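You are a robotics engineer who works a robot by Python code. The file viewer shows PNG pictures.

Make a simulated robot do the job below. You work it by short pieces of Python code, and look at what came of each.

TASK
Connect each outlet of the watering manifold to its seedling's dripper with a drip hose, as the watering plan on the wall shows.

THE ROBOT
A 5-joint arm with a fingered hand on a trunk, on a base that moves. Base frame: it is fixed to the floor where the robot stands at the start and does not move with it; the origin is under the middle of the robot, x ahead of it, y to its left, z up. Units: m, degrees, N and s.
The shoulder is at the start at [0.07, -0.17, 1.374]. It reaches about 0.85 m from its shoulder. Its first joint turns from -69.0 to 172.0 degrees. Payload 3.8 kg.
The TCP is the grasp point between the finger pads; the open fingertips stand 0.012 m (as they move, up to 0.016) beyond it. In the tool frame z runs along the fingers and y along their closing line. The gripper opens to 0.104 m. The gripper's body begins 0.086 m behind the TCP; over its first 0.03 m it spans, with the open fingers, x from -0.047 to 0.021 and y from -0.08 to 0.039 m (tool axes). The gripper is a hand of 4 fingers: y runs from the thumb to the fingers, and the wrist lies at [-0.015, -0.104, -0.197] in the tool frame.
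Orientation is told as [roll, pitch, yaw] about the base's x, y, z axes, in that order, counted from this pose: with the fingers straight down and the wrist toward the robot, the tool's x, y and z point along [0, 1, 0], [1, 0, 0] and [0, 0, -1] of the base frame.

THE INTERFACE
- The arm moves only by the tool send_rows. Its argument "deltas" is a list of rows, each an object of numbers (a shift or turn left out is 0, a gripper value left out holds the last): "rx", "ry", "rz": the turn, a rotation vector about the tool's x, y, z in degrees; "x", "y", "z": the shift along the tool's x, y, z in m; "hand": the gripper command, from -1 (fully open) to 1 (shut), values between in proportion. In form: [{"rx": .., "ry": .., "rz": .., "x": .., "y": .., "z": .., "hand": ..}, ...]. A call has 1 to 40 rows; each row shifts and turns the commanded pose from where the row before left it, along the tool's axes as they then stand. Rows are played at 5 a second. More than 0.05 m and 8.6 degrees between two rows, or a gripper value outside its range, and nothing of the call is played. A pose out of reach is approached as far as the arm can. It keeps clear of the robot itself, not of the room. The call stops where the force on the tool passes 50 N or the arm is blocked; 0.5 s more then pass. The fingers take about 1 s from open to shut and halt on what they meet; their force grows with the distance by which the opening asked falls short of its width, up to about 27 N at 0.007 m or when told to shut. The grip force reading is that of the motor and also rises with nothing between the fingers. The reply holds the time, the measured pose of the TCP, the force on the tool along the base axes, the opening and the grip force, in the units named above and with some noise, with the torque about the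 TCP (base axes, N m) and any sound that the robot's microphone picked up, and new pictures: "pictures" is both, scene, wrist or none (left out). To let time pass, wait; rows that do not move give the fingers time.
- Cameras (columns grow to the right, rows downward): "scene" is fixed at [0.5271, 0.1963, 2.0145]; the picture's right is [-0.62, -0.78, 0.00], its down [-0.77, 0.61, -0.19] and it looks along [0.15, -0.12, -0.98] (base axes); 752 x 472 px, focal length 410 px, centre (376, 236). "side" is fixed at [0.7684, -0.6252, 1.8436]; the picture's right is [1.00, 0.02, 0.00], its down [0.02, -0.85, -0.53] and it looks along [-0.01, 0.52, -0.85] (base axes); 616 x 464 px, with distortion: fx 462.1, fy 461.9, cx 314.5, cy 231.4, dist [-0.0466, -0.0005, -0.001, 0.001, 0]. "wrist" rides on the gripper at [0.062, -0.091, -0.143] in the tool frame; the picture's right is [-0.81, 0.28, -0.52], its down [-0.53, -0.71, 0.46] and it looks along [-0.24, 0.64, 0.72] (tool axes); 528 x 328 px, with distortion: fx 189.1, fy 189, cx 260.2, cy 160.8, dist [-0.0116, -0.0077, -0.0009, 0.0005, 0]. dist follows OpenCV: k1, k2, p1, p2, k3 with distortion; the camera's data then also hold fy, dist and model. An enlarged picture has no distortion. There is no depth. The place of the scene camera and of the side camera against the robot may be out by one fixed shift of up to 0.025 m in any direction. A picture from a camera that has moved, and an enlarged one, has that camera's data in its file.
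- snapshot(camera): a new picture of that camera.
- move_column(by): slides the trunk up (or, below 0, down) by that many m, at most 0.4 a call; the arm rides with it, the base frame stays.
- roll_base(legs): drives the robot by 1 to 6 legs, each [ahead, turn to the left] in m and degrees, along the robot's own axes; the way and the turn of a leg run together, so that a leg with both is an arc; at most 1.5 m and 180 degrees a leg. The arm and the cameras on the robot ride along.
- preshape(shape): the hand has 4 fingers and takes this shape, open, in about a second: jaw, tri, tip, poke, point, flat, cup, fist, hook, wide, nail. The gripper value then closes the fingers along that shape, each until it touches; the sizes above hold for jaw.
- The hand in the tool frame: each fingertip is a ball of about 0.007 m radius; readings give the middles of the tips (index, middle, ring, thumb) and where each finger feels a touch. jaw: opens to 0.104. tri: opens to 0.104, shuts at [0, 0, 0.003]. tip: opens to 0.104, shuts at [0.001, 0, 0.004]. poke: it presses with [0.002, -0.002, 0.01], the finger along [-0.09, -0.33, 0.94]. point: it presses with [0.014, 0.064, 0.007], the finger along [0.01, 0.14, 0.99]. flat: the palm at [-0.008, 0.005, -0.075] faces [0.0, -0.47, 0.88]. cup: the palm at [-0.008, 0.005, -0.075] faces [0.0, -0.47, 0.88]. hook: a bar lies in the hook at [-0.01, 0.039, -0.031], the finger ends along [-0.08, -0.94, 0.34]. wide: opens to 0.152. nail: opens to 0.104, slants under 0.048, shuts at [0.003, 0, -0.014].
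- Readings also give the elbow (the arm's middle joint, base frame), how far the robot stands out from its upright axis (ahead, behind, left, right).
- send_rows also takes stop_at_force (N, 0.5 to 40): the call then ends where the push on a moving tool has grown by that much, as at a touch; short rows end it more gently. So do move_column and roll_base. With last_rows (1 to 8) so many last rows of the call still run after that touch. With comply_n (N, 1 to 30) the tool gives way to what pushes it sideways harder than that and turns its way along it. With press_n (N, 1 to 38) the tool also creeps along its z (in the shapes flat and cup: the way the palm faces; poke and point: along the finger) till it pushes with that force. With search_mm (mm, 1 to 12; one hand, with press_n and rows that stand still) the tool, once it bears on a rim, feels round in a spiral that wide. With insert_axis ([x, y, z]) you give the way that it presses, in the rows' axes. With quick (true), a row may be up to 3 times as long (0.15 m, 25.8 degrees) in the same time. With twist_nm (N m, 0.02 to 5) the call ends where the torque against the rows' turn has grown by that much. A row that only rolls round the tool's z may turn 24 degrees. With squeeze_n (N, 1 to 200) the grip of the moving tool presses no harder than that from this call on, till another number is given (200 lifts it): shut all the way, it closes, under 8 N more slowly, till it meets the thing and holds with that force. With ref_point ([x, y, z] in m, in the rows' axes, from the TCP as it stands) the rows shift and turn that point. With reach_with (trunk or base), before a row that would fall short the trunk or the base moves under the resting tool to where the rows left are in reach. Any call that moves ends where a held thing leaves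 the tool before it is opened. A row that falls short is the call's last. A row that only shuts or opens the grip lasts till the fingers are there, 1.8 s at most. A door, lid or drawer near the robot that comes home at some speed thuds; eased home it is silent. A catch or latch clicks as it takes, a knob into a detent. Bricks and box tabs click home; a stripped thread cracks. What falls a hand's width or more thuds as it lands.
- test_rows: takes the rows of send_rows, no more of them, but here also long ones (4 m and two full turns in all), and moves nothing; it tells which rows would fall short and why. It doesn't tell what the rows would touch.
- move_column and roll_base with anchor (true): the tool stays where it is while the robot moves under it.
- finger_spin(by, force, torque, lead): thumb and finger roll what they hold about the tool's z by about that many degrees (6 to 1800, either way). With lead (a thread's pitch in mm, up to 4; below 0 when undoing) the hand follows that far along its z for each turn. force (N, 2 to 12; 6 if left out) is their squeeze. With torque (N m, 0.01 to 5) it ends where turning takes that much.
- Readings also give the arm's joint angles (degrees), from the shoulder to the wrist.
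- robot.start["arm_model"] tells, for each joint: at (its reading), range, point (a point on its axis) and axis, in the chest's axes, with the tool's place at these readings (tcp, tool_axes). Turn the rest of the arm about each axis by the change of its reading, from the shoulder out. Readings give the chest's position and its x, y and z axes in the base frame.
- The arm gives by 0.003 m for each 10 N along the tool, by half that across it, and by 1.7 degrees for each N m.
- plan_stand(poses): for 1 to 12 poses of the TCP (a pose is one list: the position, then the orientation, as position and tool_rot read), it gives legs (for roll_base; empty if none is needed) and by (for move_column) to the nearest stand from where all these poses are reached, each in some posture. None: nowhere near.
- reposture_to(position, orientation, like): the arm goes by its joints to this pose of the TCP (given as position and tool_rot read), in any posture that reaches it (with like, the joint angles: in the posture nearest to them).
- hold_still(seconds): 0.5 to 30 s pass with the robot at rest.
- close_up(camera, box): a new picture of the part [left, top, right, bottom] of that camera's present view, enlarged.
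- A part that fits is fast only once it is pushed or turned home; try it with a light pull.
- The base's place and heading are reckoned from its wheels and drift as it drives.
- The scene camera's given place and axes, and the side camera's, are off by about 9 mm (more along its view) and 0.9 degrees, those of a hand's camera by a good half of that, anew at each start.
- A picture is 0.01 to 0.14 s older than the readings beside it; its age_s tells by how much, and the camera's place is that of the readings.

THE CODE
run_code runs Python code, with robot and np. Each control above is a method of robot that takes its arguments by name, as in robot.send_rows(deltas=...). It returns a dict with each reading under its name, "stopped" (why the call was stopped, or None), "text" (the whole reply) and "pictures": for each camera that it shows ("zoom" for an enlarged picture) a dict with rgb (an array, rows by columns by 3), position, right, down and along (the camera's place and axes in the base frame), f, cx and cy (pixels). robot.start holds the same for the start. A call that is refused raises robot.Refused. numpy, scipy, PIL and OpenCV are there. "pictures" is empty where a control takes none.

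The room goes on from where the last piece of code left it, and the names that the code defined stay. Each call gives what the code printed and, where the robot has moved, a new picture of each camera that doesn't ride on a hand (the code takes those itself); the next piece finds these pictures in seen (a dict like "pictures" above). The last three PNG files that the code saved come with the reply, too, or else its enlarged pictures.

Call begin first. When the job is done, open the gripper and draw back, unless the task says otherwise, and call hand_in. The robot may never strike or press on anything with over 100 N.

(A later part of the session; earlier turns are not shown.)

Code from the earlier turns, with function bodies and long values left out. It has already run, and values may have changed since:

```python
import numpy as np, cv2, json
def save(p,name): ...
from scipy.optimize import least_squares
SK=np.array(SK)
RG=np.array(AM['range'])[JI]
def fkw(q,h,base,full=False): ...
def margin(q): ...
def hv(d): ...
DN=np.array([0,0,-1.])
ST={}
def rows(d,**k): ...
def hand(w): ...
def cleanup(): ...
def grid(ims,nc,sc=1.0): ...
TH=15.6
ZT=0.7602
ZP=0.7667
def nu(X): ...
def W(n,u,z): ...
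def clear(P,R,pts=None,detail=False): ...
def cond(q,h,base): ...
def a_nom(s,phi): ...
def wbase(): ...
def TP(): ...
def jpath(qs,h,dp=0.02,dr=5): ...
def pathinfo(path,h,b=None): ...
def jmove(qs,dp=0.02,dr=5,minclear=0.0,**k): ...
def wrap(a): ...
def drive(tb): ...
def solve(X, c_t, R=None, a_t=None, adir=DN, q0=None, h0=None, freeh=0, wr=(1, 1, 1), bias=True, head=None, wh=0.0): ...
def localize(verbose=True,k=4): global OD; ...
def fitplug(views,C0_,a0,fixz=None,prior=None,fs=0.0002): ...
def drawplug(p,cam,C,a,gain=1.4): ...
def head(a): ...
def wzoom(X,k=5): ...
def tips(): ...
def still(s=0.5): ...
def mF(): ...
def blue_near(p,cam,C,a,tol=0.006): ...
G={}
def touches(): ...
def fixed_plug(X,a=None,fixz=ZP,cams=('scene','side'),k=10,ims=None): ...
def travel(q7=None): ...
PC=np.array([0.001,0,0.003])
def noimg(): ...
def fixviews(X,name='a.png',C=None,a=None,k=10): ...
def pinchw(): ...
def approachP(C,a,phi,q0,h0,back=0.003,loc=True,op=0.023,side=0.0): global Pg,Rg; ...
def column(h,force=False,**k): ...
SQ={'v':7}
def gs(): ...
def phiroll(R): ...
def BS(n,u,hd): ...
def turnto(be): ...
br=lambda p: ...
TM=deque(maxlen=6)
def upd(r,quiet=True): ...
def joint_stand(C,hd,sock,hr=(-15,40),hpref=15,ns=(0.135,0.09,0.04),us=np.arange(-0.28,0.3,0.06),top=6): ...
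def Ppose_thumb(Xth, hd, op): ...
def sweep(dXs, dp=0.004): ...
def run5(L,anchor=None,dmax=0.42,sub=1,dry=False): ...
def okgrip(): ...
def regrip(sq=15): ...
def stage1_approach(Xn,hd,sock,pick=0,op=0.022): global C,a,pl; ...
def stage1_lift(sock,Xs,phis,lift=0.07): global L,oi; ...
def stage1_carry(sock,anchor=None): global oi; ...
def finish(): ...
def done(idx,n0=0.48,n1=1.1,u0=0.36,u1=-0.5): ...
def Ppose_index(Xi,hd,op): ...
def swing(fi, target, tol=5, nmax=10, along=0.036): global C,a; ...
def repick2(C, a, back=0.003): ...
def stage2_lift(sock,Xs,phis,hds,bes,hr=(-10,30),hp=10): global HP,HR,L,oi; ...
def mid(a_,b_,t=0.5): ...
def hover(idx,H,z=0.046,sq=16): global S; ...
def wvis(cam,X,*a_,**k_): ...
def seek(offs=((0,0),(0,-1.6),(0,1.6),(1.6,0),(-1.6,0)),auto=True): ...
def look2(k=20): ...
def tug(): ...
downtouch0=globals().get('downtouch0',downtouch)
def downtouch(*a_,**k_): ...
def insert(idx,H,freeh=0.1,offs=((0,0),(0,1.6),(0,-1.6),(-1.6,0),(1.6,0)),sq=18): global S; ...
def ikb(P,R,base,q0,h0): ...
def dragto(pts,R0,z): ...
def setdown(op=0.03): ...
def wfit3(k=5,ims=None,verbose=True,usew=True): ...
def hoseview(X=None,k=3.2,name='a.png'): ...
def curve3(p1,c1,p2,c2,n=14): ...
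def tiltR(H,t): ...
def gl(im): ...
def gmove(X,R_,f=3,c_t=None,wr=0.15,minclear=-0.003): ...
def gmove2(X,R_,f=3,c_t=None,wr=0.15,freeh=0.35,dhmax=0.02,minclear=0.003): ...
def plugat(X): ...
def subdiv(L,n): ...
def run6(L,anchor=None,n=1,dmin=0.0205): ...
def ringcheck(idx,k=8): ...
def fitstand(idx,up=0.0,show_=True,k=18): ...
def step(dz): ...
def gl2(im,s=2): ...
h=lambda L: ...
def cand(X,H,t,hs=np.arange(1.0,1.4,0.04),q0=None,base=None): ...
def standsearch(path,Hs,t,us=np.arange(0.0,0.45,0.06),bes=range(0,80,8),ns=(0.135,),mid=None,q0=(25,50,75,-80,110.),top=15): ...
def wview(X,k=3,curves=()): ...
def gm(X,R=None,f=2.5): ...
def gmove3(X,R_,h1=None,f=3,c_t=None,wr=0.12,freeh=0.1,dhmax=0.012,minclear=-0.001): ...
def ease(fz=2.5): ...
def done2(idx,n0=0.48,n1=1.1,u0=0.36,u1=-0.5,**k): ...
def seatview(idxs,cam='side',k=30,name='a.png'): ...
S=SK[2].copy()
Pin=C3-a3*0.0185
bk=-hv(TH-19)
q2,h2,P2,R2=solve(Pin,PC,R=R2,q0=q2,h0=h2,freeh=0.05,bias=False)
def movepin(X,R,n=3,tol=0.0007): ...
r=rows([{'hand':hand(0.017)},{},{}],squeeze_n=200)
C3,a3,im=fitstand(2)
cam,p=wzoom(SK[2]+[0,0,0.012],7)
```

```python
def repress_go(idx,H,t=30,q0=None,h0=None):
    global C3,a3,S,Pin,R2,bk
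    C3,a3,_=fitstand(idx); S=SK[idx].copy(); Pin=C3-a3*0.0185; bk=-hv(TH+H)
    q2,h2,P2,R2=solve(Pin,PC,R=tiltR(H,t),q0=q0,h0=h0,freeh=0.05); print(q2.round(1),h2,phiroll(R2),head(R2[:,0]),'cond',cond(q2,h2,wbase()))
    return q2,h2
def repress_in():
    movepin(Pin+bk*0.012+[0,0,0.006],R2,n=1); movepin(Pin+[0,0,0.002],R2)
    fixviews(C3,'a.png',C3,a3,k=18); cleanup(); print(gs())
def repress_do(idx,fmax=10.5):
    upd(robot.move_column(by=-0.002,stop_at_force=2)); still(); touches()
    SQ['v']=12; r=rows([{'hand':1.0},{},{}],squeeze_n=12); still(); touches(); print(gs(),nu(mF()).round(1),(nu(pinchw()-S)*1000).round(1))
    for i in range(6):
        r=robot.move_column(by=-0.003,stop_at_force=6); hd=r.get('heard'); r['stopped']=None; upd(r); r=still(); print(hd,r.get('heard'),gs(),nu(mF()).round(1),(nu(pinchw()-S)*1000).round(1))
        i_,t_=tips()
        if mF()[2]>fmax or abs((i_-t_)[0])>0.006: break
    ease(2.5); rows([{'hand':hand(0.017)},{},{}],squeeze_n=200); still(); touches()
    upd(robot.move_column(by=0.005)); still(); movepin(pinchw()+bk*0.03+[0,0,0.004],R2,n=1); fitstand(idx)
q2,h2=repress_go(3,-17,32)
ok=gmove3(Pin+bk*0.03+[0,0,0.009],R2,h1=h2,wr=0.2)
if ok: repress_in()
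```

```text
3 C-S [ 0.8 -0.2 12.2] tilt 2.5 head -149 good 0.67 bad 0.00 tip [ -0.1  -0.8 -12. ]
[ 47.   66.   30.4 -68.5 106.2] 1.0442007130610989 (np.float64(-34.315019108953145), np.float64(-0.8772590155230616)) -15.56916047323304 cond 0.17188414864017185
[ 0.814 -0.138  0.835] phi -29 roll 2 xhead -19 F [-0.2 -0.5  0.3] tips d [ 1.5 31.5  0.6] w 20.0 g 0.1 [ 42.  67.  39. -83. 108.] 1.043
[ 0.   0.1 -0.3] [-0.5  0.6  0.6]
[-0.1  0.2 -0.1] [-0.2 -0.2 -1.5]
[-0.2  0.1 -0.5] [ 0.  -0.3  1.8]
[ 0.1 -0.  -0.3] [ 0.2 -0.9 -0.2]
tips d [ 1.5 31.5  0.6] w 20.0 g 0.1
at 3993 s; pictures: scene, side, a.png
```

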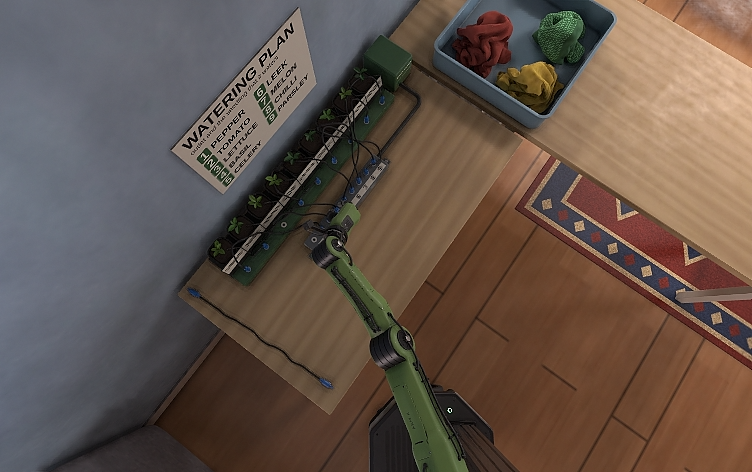

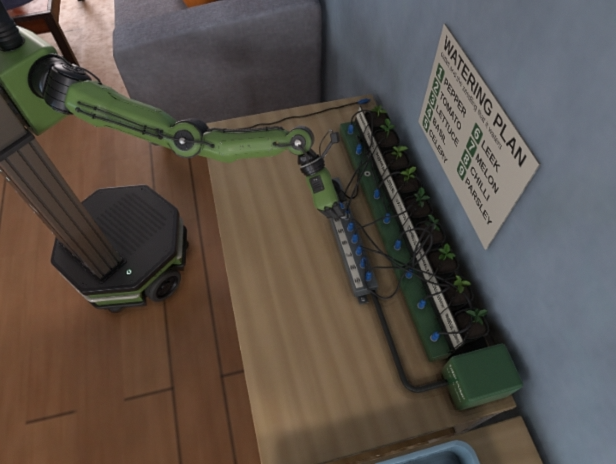

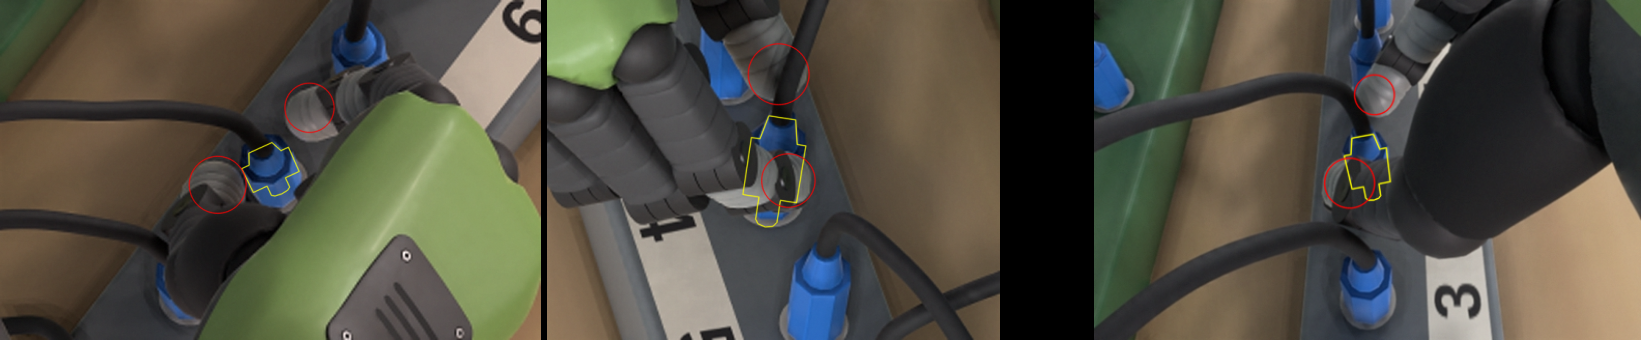

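```python
repress_do(3)
upd(robot.move_column(by=0.15,stop_at_force=3)); still(); column(1.42); rows([{'hand':hand(0.024)},{}],squeeze_n=200); travel(); still(1)
for i in range(1,9): fitstand(i)
seatview([1,2,3,4],name='a.png'); seatview([5,6,7,8],name='b.png'); cleanup()
```

```text
touch [([-0.4, 5.0, 5.9], 'z 62.2'), None, None, ([0.1, -4.0, 3.7], 'z 64.4')]
tips d [ 1.  19.2  0.7] w 7.5 g 5.4 [0.1 0.1 1. ] [ 0.5 -0.8 29.8]
None None tips d [ 0.7 18.6  1. ] w 6.7 g 12.1 [ 0.2 -0.3  3.3] [ 0.8 -0.7 30. ]
None None tips d [ 0.7 18.6  1. ] w 6.7 g 11.8 [-0.2 -0.8  7.4] [ 0.9 -0.8 29.5]
None None tips d [ 0.5 17.8  1. ] w 6.7 g 11.6 [-0.6 -0.3 11.4] [-0.3  0.1 28.8]
eased [-1.3 -0.6  1.5] tips d [ 0.1 18.4  2.4] w 6.3 g 4.8
[ 0.3 -0.7  0.3] [ 0.  -0.6 -0.9]
3 C-S [ 0.7 -0.4 11.8] tilt 1.6 head -171 good 0.62 bad 0.00 tip [  0.   -0.5 -12.4]
1 C-S [-0.1 -0.4 11.9] tilt 1.1 head -45 good 0.80 bad 0.00 tip [  0.3  -0.7 -12.3]
2 C-S [ 0.1 -0.2 12. ] tilt 1.1 head -79 good 0.62 bad 0.00 tip [  0.2  -0.6 -12.2]
3 C-S [ 0.7 -0.4 11.8] tilt 1.6 head -173 good 0.62 bad 0.00 tip [  0.   -0.5 -12.4]
4 C-S [ 0.5 -0.9 12.1] tilt 2.1 head 117 good 0.65 bad 0.00 tip [  0.1  -0.2 -12. ]
5 C-S [ 0.1 -1.  13.3] tilt 2.1 head 80 good 0.72 bad 0.00 tip [  0.3  -0.2 -10.9]
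6 C-S [ 0.2 -0.4 12.9] tilt 1.2 head 176 good 0.74 bad 0.02 tip [ -0.3  -0.3 -11.3]
7 C-S [-0.3  0.2 12.8] tilt 1.4 head -72 good 0.67 bad 0.00 tip [ -0.1  -0.4 -11.4]
8 C-S [ 1.1 -0.6 12.2] tilt 1.5 head 158 good 0.55 bad 0.00 tip [  0.5  -0.4 -12. ]
at 4035 s; pictures: scene, side, a.png, b.png
```

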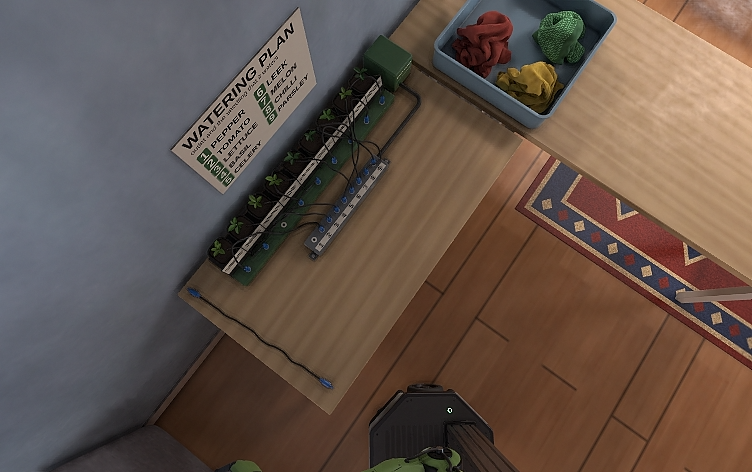

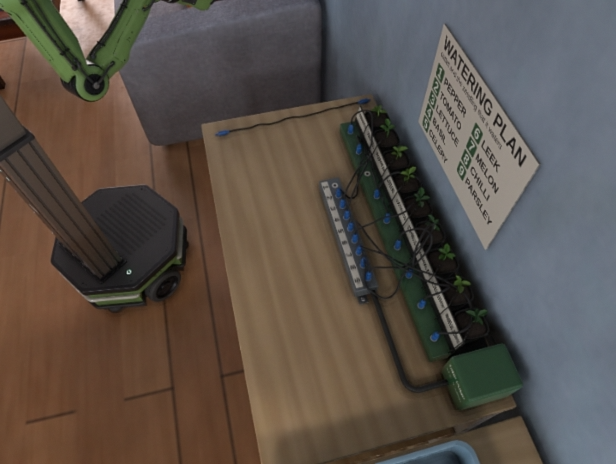

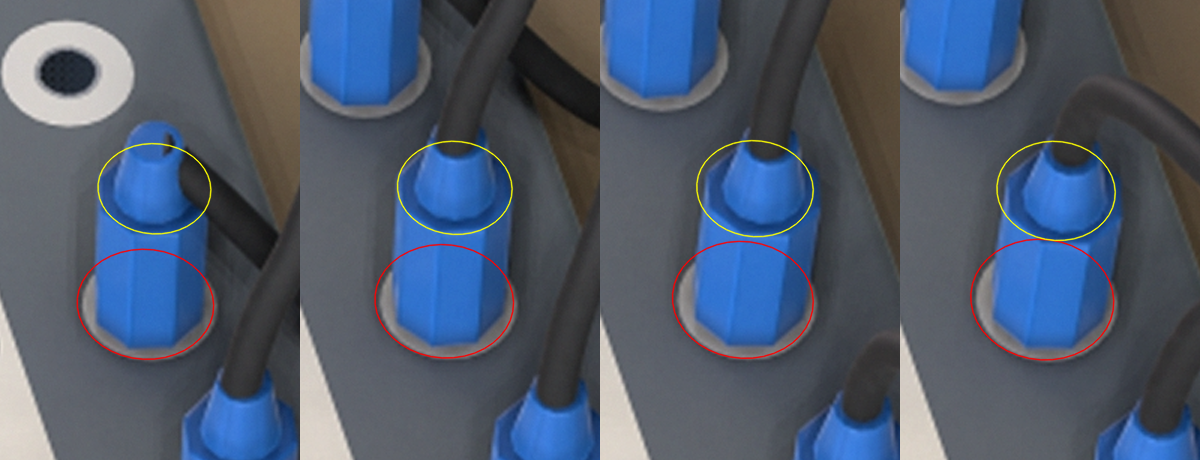

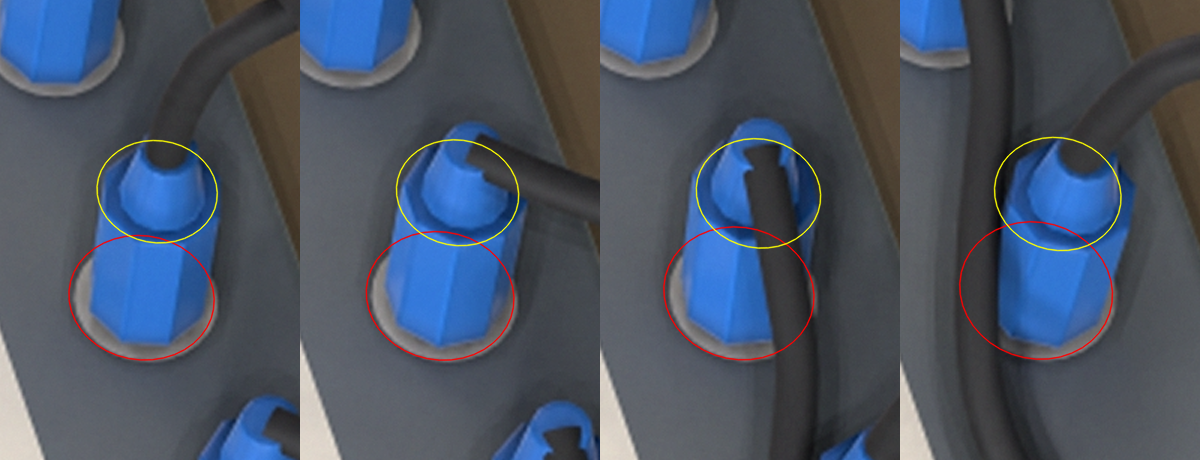

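```python
C,a=fixed_plug(W(0.555,0.28,ZP),hv(TH+180)); Cf,af=fixed_plug(W(1.04,0.307,ZP),hv(TH))
H0=wrap(head(a)+180); res=[]
for n_ in (-0.05,0.02,0.09):
  for u_ in (0.25,0.33,0.41,0.48):
    for be in range(20,110,12):
      base=BS(n_,u_,be)
      for t in (-15,0,15):
        R_=tiltR(H0,t)
        for q0 in ([0,40,80,-80,110.],):
            q,h_,e=ikb(C-R_@PC,R_,base,np.array(q0),1.3)
            if e<1 and h_<1.43: res.append((margin(q),n_,u_,be,t,h_,q,cond(q,h_,base),clear(*fkw(q,h_,base,True)[:3])))
res.sort(key=lambda r:-min(r[0],25)-r[7]*30)
for r in res[:16]: print('m %.0f n %.2f u %.2f be %d t %d h %.2f'%r[:6],r[6].round(),'cond %.2f clear %.3f'%r[7:])
noimg()
```

```text
plug [0.5581 0.2791 0.7663] head -176.6 el -0.1 good 0.97 bad 0.00 ['scene', 'side']
plug [1.0399 0.3072 0.7663] head 3.4 el -0.1 good 0.94 bad 0.00 ['scene', 'side']
m 32 n 0.09 u 0.48 be 44 t 0 h 1.43 [-14.  28.  72. -83. 132.] cond 0.24 clear 0.014
m 20 n 0.09 u 0.33 be 56 t 0 h 1.42 [-10.  23.  75. -95. 141.] cond 0.28 clear 0.014
m 29 n 0.02 u 0.48 be 44 t 15 h 1.35 [-19.  36.  87. -86. 142.] cond 0.11 clear 0.014
m 28 n -0.05 u 0.41 be 56 t 15 h 1.42 [ -5.  33.  55. -71. 144.] cond 0.11 clear 0.014
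m 19 n 0.09 u 0.41 be 44 t -15 h 1.42 [  1.  23.  62. -96. 118.] cond 0.25 clear 0.013
m 35 n -0.05 u 0.33 be 56 t 0 h 1.41 [ 15.  29.  37. -79. 128.] cond 0.05 clear 0.014
m 20 n 0.02 u 0.41 be 56 t 15 h 1.40 [-18.  32.  76. -81. 152.] cond 0.20 clear 0.014
m 35 n -0.05 u 0.48 be 44 t 15 h 1.35 [ -6.  37.  71. -80. 135.] cond 0.04 clear 0.014
m 40 n -0.05 u 0.48 be 44 t 0 h 1.40 [ 11.  33.  42. -74. 118.] cond 0.03 clear 0.014
m 21 n 0.09 u 0.48 be 44 t 15 h 1.32 [-31.  37. 105. -94. 150.] cond 0.16 clear 0.014
m 21 n 0.02 u 0.41 be 44 t -15 h 1.39 [ 12.  27.  50. -94. 113.] cond 0.16 clear 0.013
m 23 n -0.05 u 0.33 be 56 t 15 h 1.34 [ -4.  34.  75. -92. 143.] cond 0.09 clear 0.014
m 22 n 0.02 u 0.25 be 56 t -15 h 1.41 [ 22.  23.  34. -93. 122.] cond 0.10 clear 0.013
m 24 n -0.05 u 0.48 be 44 t -15 h 1.37 [ 25.  34.  26. -81. 102.] cond 0.03 clear 0.013
m 21 n -0.05 u 0.25 be 68 t 15 h 1.41 [  3.  31.  50. -80. 151.] cond 0.10 clear 0.014
m 20 n -0.05 u 0.41 be 44 t 0 h 1.33 [  9.  32.  65. -95. 120.] cond 0.08 clear 0.014
at 4035 s; pictures: z.png
```

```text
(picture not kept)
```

```python
b=wbase(); res=[]
for be in range(44,72,3):
    base=(b[0],b[1],TH+be)
    for t in (-15,-8,0,8,15):
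        R_=tiltR(H0,t); q,h_,e=ikb(C-R_@PC,R_,base,np.array([0,30,70,-85,130.]),1.38)
        if e<1 and h_<1.43: res.append((margin(q),be,t,h_,q,cond(q,h_,base)))
res.sort(key=lambda r:-min(r[0],25)-r[5]*30)
for r in res[:6]: print('m %.0f be %d t %d h %.2f'%r[:4],r[4].round(),'cond %.2f'%r[5])
def lay5(start,Xs,phis,hds,ws=0.1,wb=0.1,sp=10,sr=6,sh=8):
    N=len(Xs); b=wbase(); y0=np.r_[start[0],start[1]*100,start[2]]
    def f(x):
        Y=np.r_[y0[None],x.reshape(-1,7)]; e=[(np.diff(Y,axis=0)*[ws,ws,ws,ws,ws,ws*2,wb]).ravel()]
        for k in range(N):
            y=Y[k+1]; P,R=fkw(y[:5],y[5]/100,(b[0],b[1],TH+y[6])); ph,ro=phiroll(R)
            e.append(np.r_[(P+R@PC-Xs[k])/0.003,(ph-phis[k])/sp,ro/sr,wrap(head(np.cross(R[:,1],-DN))-hds[k])/sh,np.maximum(0,10-np.minimum(y[:5]-RG[:,0],RG[:,1]-y[:5]))*0.6])
        return np.concatenate(e)
    x0=np.tile(y0,(N,1)); 
    for k in range(N):
        d0=Xs[0]-[*b[:2],0]; d=Xs[k]-[*b[:2],0]; x0[k,6]+=wrap(head(d)-head(d0))
    lo=np.tile(np.r_[RG[:,0]+1,95,-40],N); hi=np.tile(np.r_[RG[:,1]-1,146,100],N)
    s=least_squares(f,np.clip(x0.ravel(),lo+0.001,hi-0.001),bounds=(lo,hi),max_nfev=80); out=[(y[:5],y[5]/100,y[6]) for y in s.x.reshape(-1,7)]
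    for q,h,be in out:
        P,R,pts,_=fkw(q,h,(b[0],b[1],TH+be),True); print(q.round(),'h %.2f beta %.0f'%(h,be),'X',nu(P+R@PC).round(3),'phi %.0f roll %.0f'%phiroll(R),'hd %.0f'%head(np.cross(R[:,1],-DN)),'clear %.3f'%clear(P,R,pts))
    return out
rb=res[0]; z=0.805
XsA=[W(0.545,0.22,z),W(0.54,0.12,z),W(0.54,0.0,z),W(0.55,-0.12,z),W(0.565,-0.24,z),W(0.585,-0.36,z)]
LA=lay5((rb[4],rb[3]+0.035,rb[1]),XsA,[0,3,6,10,15,20],[-165,-145,-128,-115,-106,-100])
```

```text
m 24 be 53 t 0 h 1.41 [ -3.  25.  66. -91. 135.] cond 0.22
m 23 be 56 t 8 h 1.39 [-11.  28.  78. -92. 145.] cond 0.21
m 21 be 50 t -8 h 1.41 [  5.  24.  58. -94. 125.] cond 0.21
m 18 be 59 t 15 h 1.37 [-19.  31.  87. -93. 154.] cond 0.21
m 15 be 62 t 15 h 1.40 [-19.  30.  79. -87. 157.] cond 0.23
m 15 be 53 t 8 h 1.35 [ -12.   29.   88. -100.  142.] cond 0.19
[-14.  29.  74. -81. 126.] h 1.46 beta 51 X [0.545 0.22  0.805] phi 0 roll -1 hd -163 clear 0.052
[-27.  35.  75. -64. 116.] h 1.46 beta 49 X [0.54  0.12  0.805] phi 2 roll -0 hd -146 clear 0.053
[-37.  45.  72. -45. 107.] h 1.44 beta 45 X [ 0.54  -0.     0.805] phi 6 roll 1 hd -129 clear 0.053
[-45.  56.  65. -28. 101.] h 1.39 beta 40 X [ 0.55  -0.12   0.805] phi 12 roll 3 hd -116 clear 0.053
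[-50.  66.  55. -15.  95.] h 1.31 beta 35 X [ 0.565 -0.24   0.805] phi 22 roll 5 hd -107 clear 0.052
[-53.  75.  41.  -9.  91.] h 1.20 beta 32 X [ 0.584 -0.359  0.805] phi 36 roll 8 hd -103 clear 0.048
at 4035 s; pictures: none, as the robot has not moved
```

```python
turnto(rb[1]); TM.clear(); b=wbase()
R_=tiltR(H0,rb[2]); Xg=np.array([C[0],C[1],ZP+0.001])
qg,hg,e=ikb(Xg-R_@PC,R_,b,rb[4],rb[3]); print(qg.round(),hg,e)
rows([{'hand':hand(0.026)},{}],squeeze_n=200)
column(1.48); still(); localize()
qg,hg,_,_=solve(Xg,PC,R=R_,q0=qg,h0=hg,freeh=0.05); print(qg.round(),hg)
print(pathinfo(jpath([ST['q'],qg],ST['h']),ST['h']))
jmove([qg],dp=0.03,dr=7,minclear=0.03); still(); localize()
fixed_plug(C,a); fixviews(C,'a.png',C,a); cleanup(); print((nu(pinchw()-Xg)*1000).round(1))
```

```text
[ -3.  26.  68. -92. 134.] 1.4098294474265847 5.320150779204799e-05
no rings
[ -3.  26.  68. -92. 134.] 1.408135703026787
(np.float64(0.0865587917251064), np.float64(0.8415545170979437))
no rings
plug [0.5583 0.2786 0.7667] head -176.3 el 0.1 good 0.98 bad 0.00 ['side']
[ 4.8  0.5 70. ]
at 4044 s; pictures: scene, side, a.png
```

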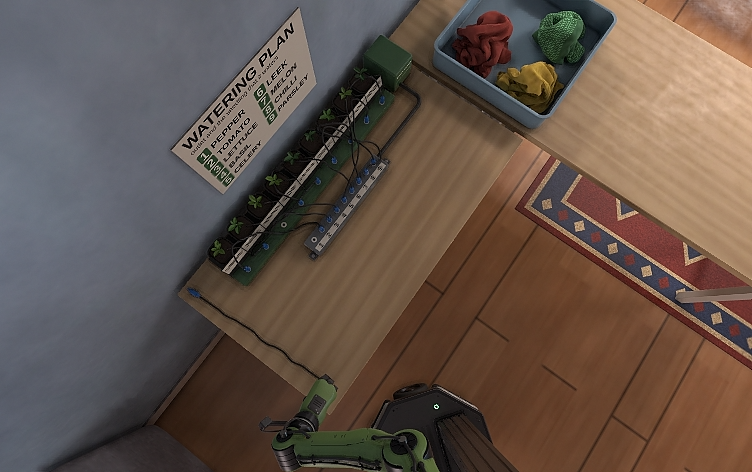

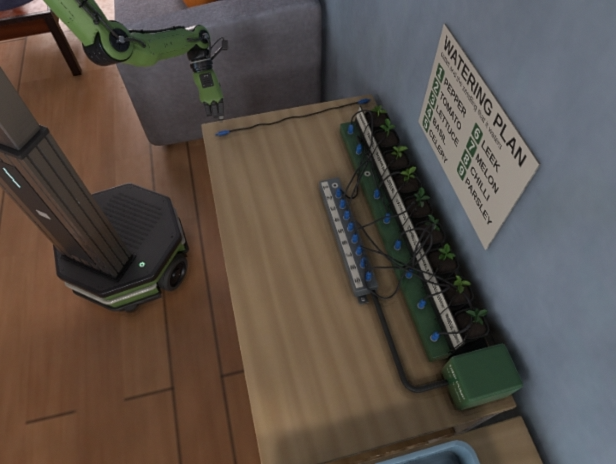

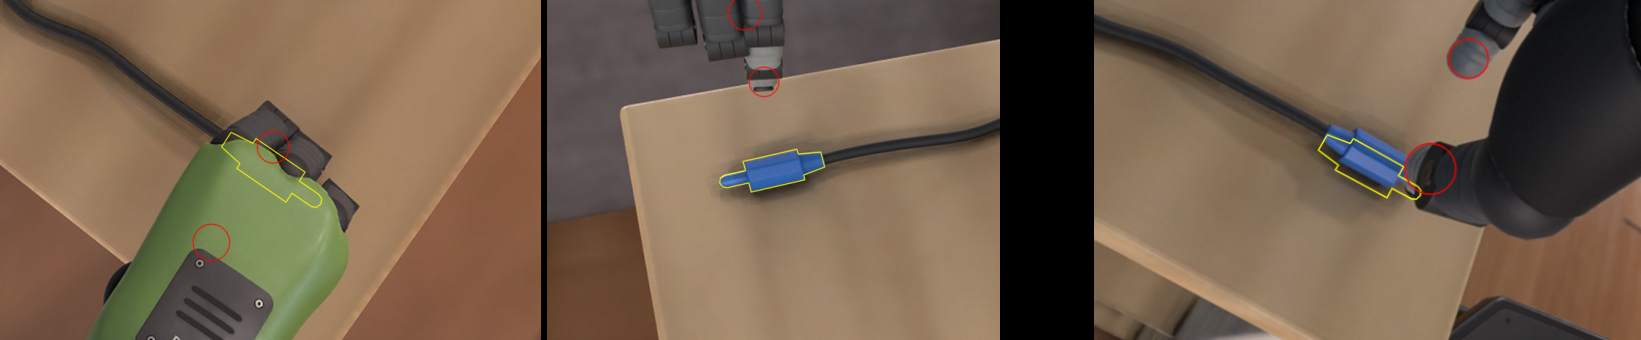

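```python
def wplug(C,a,k=6):
    cam,p=wzoom(C,k); m=blue_near(p,cam,C,a,0.009)
    C1,a1,g,bad=fitplug([(cam,p,m)],C,a,fixz=ZP); print('wplug d',(nu(C1-C)*1000).round(1),'head %.1f good %.2f bad %.2f'%(head(a1),g,bad))
    return C1,a1,drawplug(p,cam,C1,a1)
column(hg+0.035); still()
Cw,aw,im=wplug(C,a); Xg=np.array([Cw[0],Cw[1],ZP+0.001])
d=pinchw()-Xg; q,_,P,R=solve(Xg,PC,R=R_,h0=ST['h']-d[2],q0=ST['q']); jmove([q],dp=0.004,dr=2); still(); print((nu(pinchw()-Xg)*1000).round(1))
r=upd(robot.move_column(by=float(0.016-(pinchw()-Xg)[2]),stop_at_force=3)); still()
Cw,aw,im=wplug(Cw,a); print((nu(pinchw()-Cw)*1000).round(1))
fixviews(Cw,'a.png',Cw,a); cleanup()
```

```text
wplug d [-0.7 -4.3  0.4] head -175.9 good 0.57 bad 0.07
[-0.2  0.7 34.4]
wplug d [-0.4  1.   0. ] head -176.1 good 0.60 bad 0.01
[ 0.3 -0.5 16.2]
at 4050 s; pictures: scene, side, a.png
```

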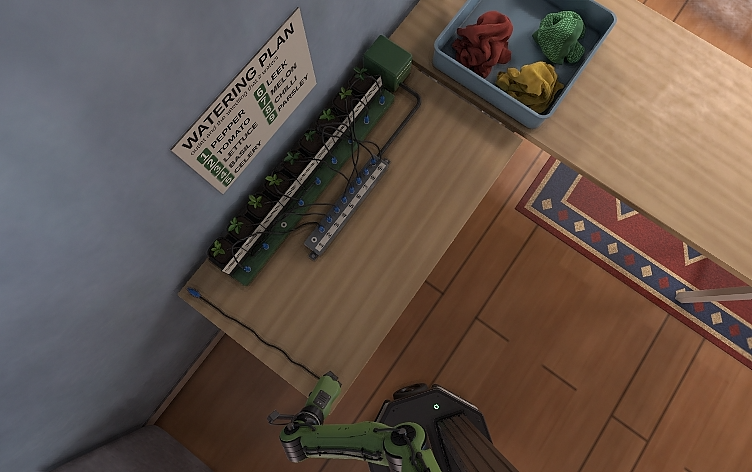

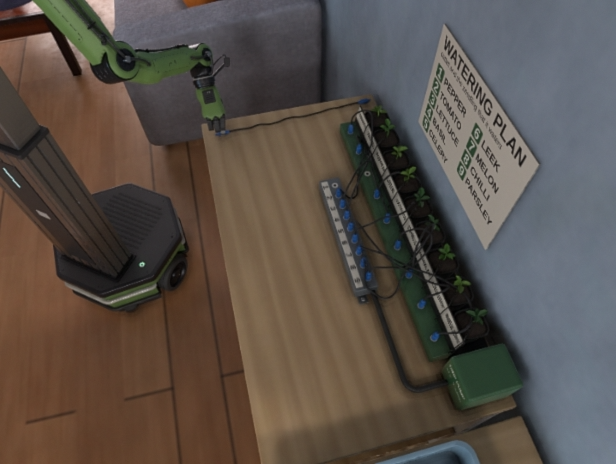

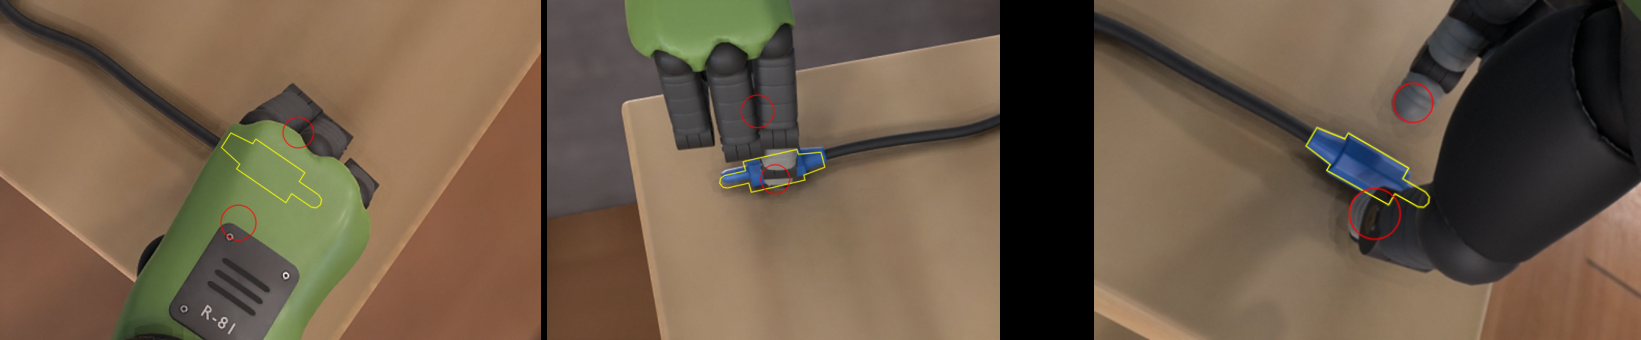

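```python
ok=downtouch0(); print(ok,(pinchw()[2]-ZT)*1000)
if mF()[2]>1.5: upd(robot.move_column(by=0.0006)); still()
SQ['v']=10; rows([{'hand':hand(0.016)},{'hand':1.0},{},{}],squeeze_n=10); still(); touches(); print(gs())
upd(robot.move_column(by=0.010)); still(); touches(); print(gs(),nu(mF()).round(1)); assert okgrip()
upd(robot.move_column(by=0.022)); still(); print(gs())
G['a']=a_nom(-1,0); G['c']=PC.copy()
ok=run6(LA[:3],None,2)
hoseview(W(0.76,0.12,0.8),1.9)
```

```text
down: pinch h 8.3 F [-0.5 -0.   1.2] stop
touch [None, None, None, ([2.8, -23.8, 12.0], 'z -0.8')]
True 8.30529533196589
touch [([0.8, 6.2, 2.0], 'z 9.2'), None, None, ([-0.6, -6.1, 1.7], 'z 9.5')]
tips d [ 0.9 24.   1.1] w 15.4 g 9.5
touch [([1.7, 6.3, 3.0], 'z 18.4'), None, None, ([-0.1, -5.7, 2.1], 'z 19.3')]
tips d [ 0.9 24.   1.1] w 15.4 g 9.2 [ 0.  -0.1 -0.3]
tips d [ 0.9 24.   1.1] w 15.4 g 10.0
tips d [ 0.9 24.   1.1] w 15.4 g 9.8 [0.554 0.252 0.802]
tips d [ 0.9 24.   1.1] w 15.4 g 9.6 [0.546 0.22  0.806]
tips d [-0.8 23.6  1.3] w 14.2 g 10.0 [0.543 0.166 0.801]
tips d [-0.2 23.2  0.1] w 13.5 g 10.2 [0.539 0.12  0.804]
tips d [ 0.8 23.7  0.5] w 13.6 g 9.6 [0.541 0.056 0.802]
tips d [ 0.8 23.7  0.5] w 13.6 g 10.1 [ 0.539 -0.001  0.805]
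at 4072 s; pictures: scene, side, a.png
```

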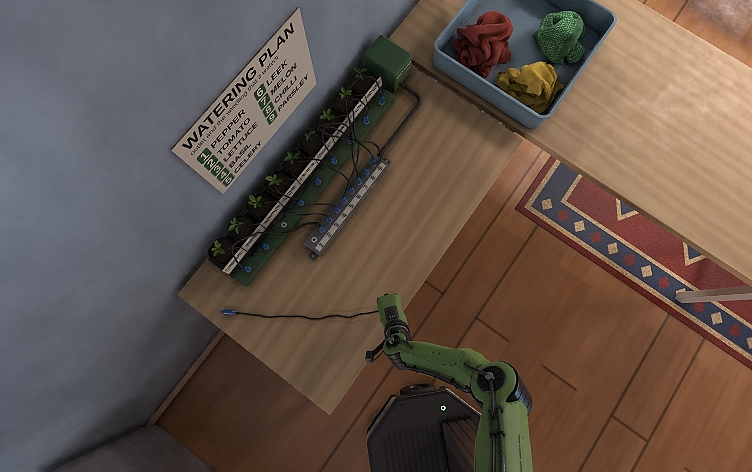

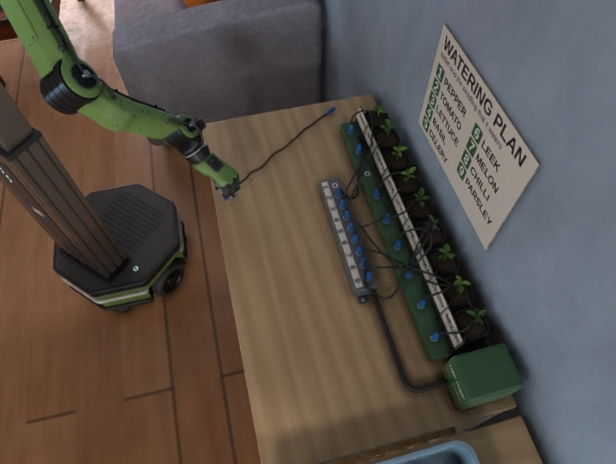

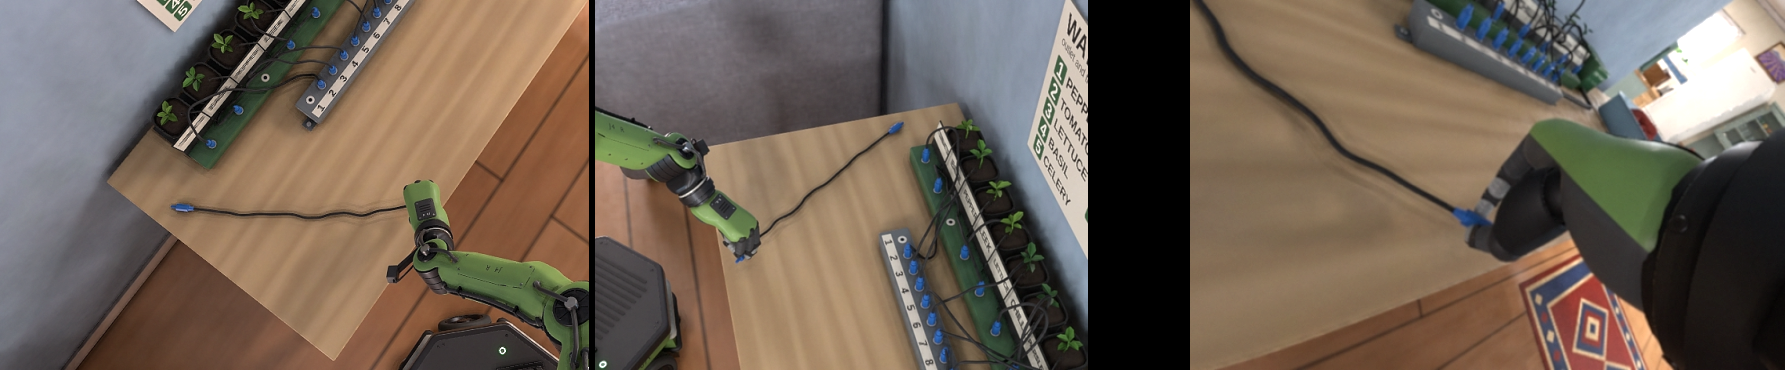

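```python
ok=run6(LA[3:],None,2)
hoseview(W(0.68,-0.1,0.8),1.9)
```

```text
tips d [ 0.8 23.7  0.5] w 13.5 g 10.3 [ 0.547 -0.063  0.801]
tips d [ 0.8 23.7  0.5] w 13.5 g 10.0 [ 0.549 -0.124  0.803]
tips d [ 0.8 23.7  0.5] w 13.5 g 9.7 [ 0.556 -0.183  0.802]
tips d [ 0.8 23.7  0.5] w 13.8 g 10.2 [ 0.564 -0.241  0.804]
tips d [ 0.4 23.4 -0.4] w 13.3 g 10.1 [ 0.573 -0.306  0.802]
tips d [ 0.4 23.4 -0.4] w 13.3 g 10.2 [ 0.583 -0.36   0.806]
at 4092 s; pictures: scene, side, a.png
```

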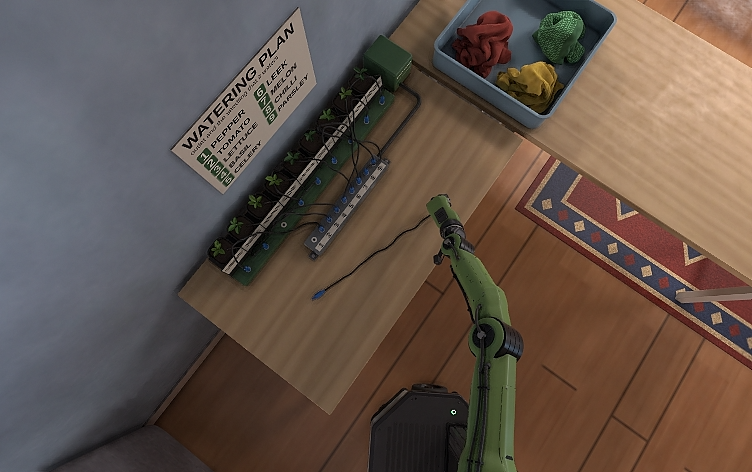

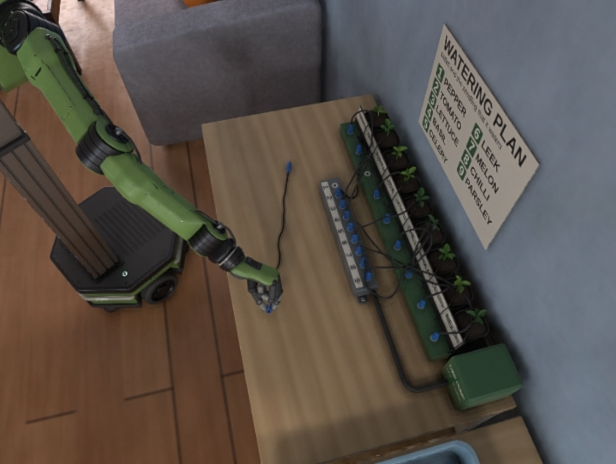

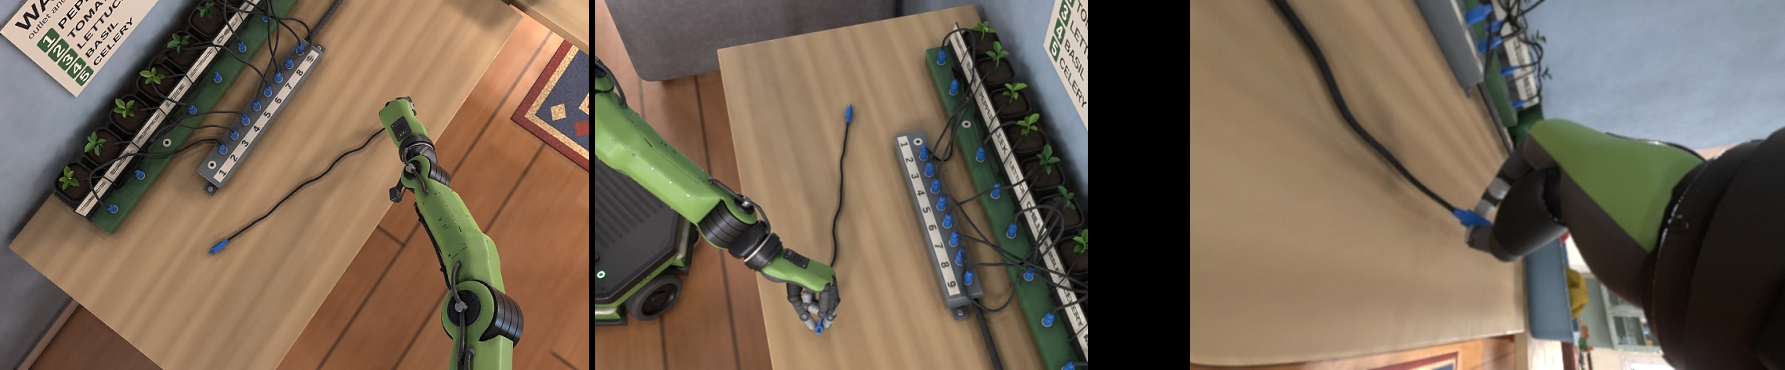

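```python
print('P2->m1'); _=joint_stand(W(0.705,0.03,ZP),68,0,hr=(-28,-8),hpref=-19,us=np.arange(-0.3,0.2,0.06),top=4)
print('P2->d3'); _=joint_stand(W(0.705,0.03,ZP),68,11,hr=(-15,25),hpref=5,us=np.arange(-0.3,0.2,0.06),top=3)
print('P1->d3'); _=joint_stand(W(0.58,-0.38,ZP),-103,11,hr=(-15,25),hpref=5,us=np.arange(-0.1,0.4,0.06),top=4)
```

```text
P2->m1
cost 0.95 n,u 0.040 0.12 pick hd 51 h 1.05 q [-44.  90.  49.  90. -14.] | hd 53 H -20 h 1.15 q [  20.   54.   61. -100.  146.]
cost 1.00 n,u 0.040 -0.24 pick hd 89 h 1.17 q [-36.  68.  37.  74. -11.] | hd 88 H -13 h 1.11 q [  32.   62.   35. -102.  153.]
cost 1.01 n,u 0.040 -0.18 pick hd 82 h 1.18 q [-40.  69.  45.  72. -14.] | hd 81 H -15 h 1.15 q [  28.   57.   41. -102.  155.]
cost 1.04 n,u 0.040 0.06 pick hd 59 h 1.08 q [-45.  84.  44.  91. -16.] | hd 60 H -22 h 1.19 q [ 20.  53.  52. -98. 153.]
P2->d3
cost 0.80 n,u 0.090 -0.24 pick hd 89 h 1.22 q [-38.  64.  49.  63. -16.] | hd 88 H 6 h 1.11 q [ 31.  64.  32. -84. 139.]
cost 0.81 n,u 0.090 -0.18 pick hd 81 h 1.21 q [-41.  67.  54.  64. -17.] | hd 81 H 4 h 1.15 q [ 27.  59.  38. -84. 142.]
cost 0.85 n,u 0.090 -0.12 pick hd 74 h 1.18 q [-43.  72.  60.  64. -17.] | hd 74 H 3 h 1.15 q [ 25.  57.  47. -87. 141.]
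P1->d3
cost 0.98 n,u 0.090 -0.10 pick hd 72 h 1.33 q [-48.  41.  81. -85.  83.] | hd 74 H 3 h 1.19 q [ 22.  56.  41. -80. 143.]
cost 1.01 n,u 0.040 -0.10 pick hd 74 h 1.35 q [-41.  40.  63. -73.  79.] | hd 74 H 8 h 1.03 q [ 36.  66.  43. -85. 124.]
cost 1.02 n,u 0.090 -0.04 pick hd 66 h 1.31 q [-53.  46.  81. -80.  83.] | hd 67 H 4 h 1.19 q [ 20.  54.  49. -81. 140.]
cost 1.05 n,u 0.040 -0.04 pick hd 67 h 1.33 q [-47.  45.  68. -71.  79.] | hd 67 H 8 h 1.03 q [ 36.  63.  49. -86. 121.]
at 4092 s; pictures: none, as the robot has not moved
```

```python
ok=gmove3(W(0.595,-0.36,0.79),tiltR(77,-25),freeh=0.05,dhmax=0.02,wr=0.3)
r=robot.move_column(by=float(ZT+0.009-pinchw()[2]),stop_at_force=2.5); r['stopped']=None; upd(r); still(); print('h %.1f'%((pinchw()[2]-ZT)*1000),nu(mF()).round(1))
rows([{'hand':hand(0.026)},{},{}],squeeze_n=200); still(); column(min(1.48,ST['h']+0.2)); travel(); still(1)
ims=[]; C,a=fixed_plug(W(0.595,-0.36,ZP),hv(TH-103),ims=ims); Cf,af=fixed_plug(W(0.735,0.095,ZP),hv(TH+72),ims=ims)
save(grid([cv2.resize(i,(400,int(i.shape[0]*400/i.shape[1]))) for i in ims],4),'a.png'); cleanup()
o=joint_stand(C,head(a),11,hr=(-15,25),hpref=3,us=np.arange(-0.1,0.42,0.05),top=12)
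```

```text
[ 0.594 -0.359  0.79 ] phi 24 roll 2 xhead 78 F [-0.2  0.2 -0. ] tips d [-0.1 23.   0.9] w 13.4 g 10.3 [-65.  83.  28.  20. 109.] 1.13
h 11.8 [ 0.  -1.   1.3]
plug [ 0.5957 -0.358   0.7666] head -101.4 el -0.3 good 0.93 bad 0.00 ['scene', 'side']
plug [0.7376 0.103  0.7666] head 71.3 el 0.0 good 0.95 bad 0.00 ['scene', 'side']
cost 0.92 n,u 0.090 -0.10 pick hd 73 h 1.33 q [-46.  42.  81. -86.  81.] | hd 74 H 3 h 1.19 q [ 22.  56.  41. -80. 143.]
cost 0.98 n,u 0.090 -0.05 pick hd 66 h 1.30 q [-51.  47.  88. -87.  81.] | hd 67 H 2 h 1.15 q [ 23.  56.  53. -88. 139.]
cost 1.01 n,u 0.040 -0.05 pick hd 73 h 1.34 q [-44.  42.  66. -74.  80.] | hd 74 H 3 h 1.11 q [ 32.  64.  30. -75. 132.]
cost 1.02 n,u 0.040 0.00 pick hd 68 h 1.32 q [-48.  46.  66. -68.  80.] | hd 67 H 2 h 1.07 q [ 33.  63.  42. -82. 127.]
cost 1.03 n,u 0.090 0.00 pick hd 63 h 1.29 q [-52.  50.  84. -80.  81.] | hd 60 H 4 h 1.11 q [ 24.  56.  62. -91. 132.]
cost 1.06 n,u 0.040 -0.10 pick hd 73 h 1.34 q [-42.  42.  69. -78.  78.] | hd 74 H 8 h 1.03 q [ 36.  66.  43. -85. 124.]
cost 1.08 n,u 0.040 0.05 pick hd 59 h 1.29 q [-48.  52.  74. -71.  76.] | hd 60 H 5 h 1.03 q [ 36.  62.  50. -85. 119.]
cost 1.13 n,u 0.135 -0.10 pick hd 69 h 1.29 q [-54.  45.  97. -95.  84.] | hd 67 H 5 h 1.15 q [ 18.  53.  68. -97. 142.]
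cost 1.15 n,u 0.040 0.15 pick hd 53 h 1.27 q [-49.  56.  56. -50.  75.] | hd 53 H 4 h 1.03 q [ 39.  61.  47. -79. 114.]
cost 1.18 n,u 0.040 0.10 pick hd 57 h 1.29 q [-47.  54.  62. -59.  75.] | hd 60 H -1 h 0.99 q [ 40.  67.  47. -87. 118.]
cost 1.19 n,u 0.090 0.05 pick hd 53 h 1.27 q [-54.  57.  87. -77.  79.] | hd 53 H 7 h 1.07 q [ 27.  55.  68. -91. 123.]
cost 1.20 n,u 0.135 0.40 pick hd 4 h 1.13 q [  9.  58.  58. -38.   1.] | hd 25 H 2 h 0.99 q [ 47.  52.  58. -78.  95.]
at 4124 s; pictures: scene, side, a.png
```

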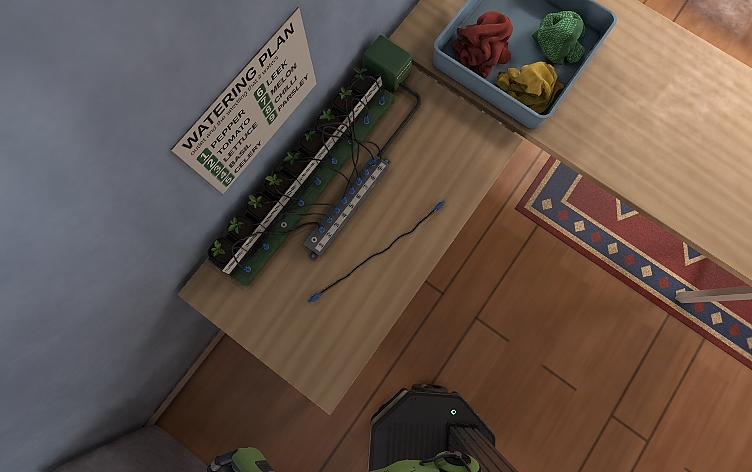

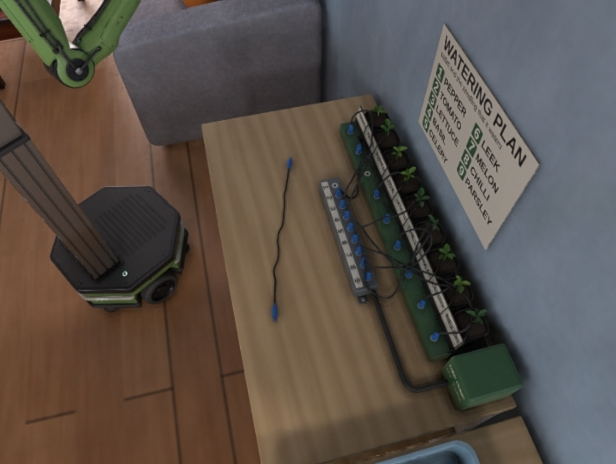

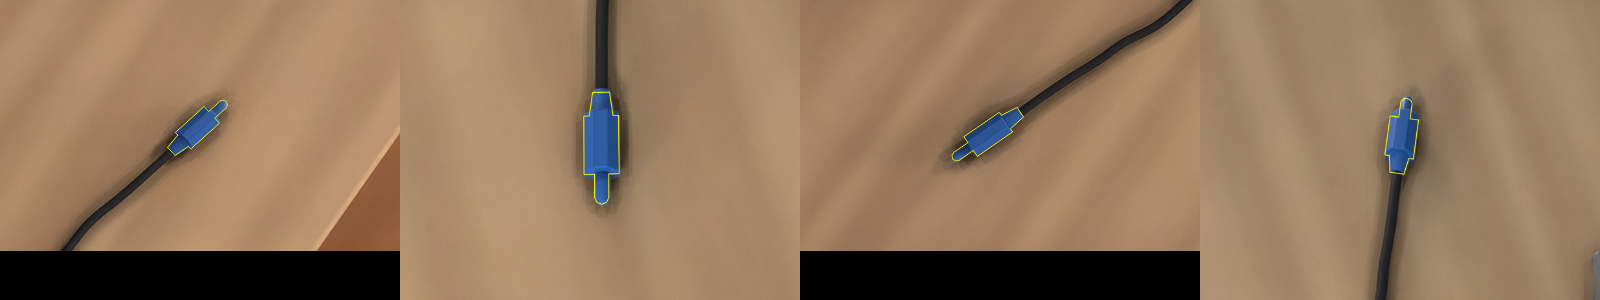

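```python
pl=o[4]
drive(pl['base']); TM.clear()
approachP(C,a,56,pl['q'],pl['h'],back=0.004,op=0.022)
fixed_plug(C,a); fixviews(C,'a.png',C,a); cleanup()
```

```text
legs [[0.0, 66.327], [-0.352, 0.0], [0.0, -35.491]]
pick q [-53.  50.  85. -81.  81.] h 1.292 rot err (tool) [ 0.  0. -0.] clear (np.float64(0.006288663936135261), (np.int64(0), np.int64(0)))
look [-49.  67.  85. -62.  92.] 2
low path 0.15845367714153047 0.9327474229627755
loc 2 of 2 shift [0.005  0.0067 0.916 ] rms 0.23 pose fix [ 0.0021  0.0024 -0.1681] [ 0.0145 -0.039  -0.001 ] OD [0.0069 0.0098 3.3706]
over: err [-0.6  1.  14.6] rot [ 0.2  0.4 -0.1] F [ 0.2 -0.1  0.1]
plug [ 0.5958 -0.358   0.7666] head -101.8 el -0.3 good 0.80 bad 0.00 ['scene', 'side']
at 4148 s; pictures: scene, side, a.png
```

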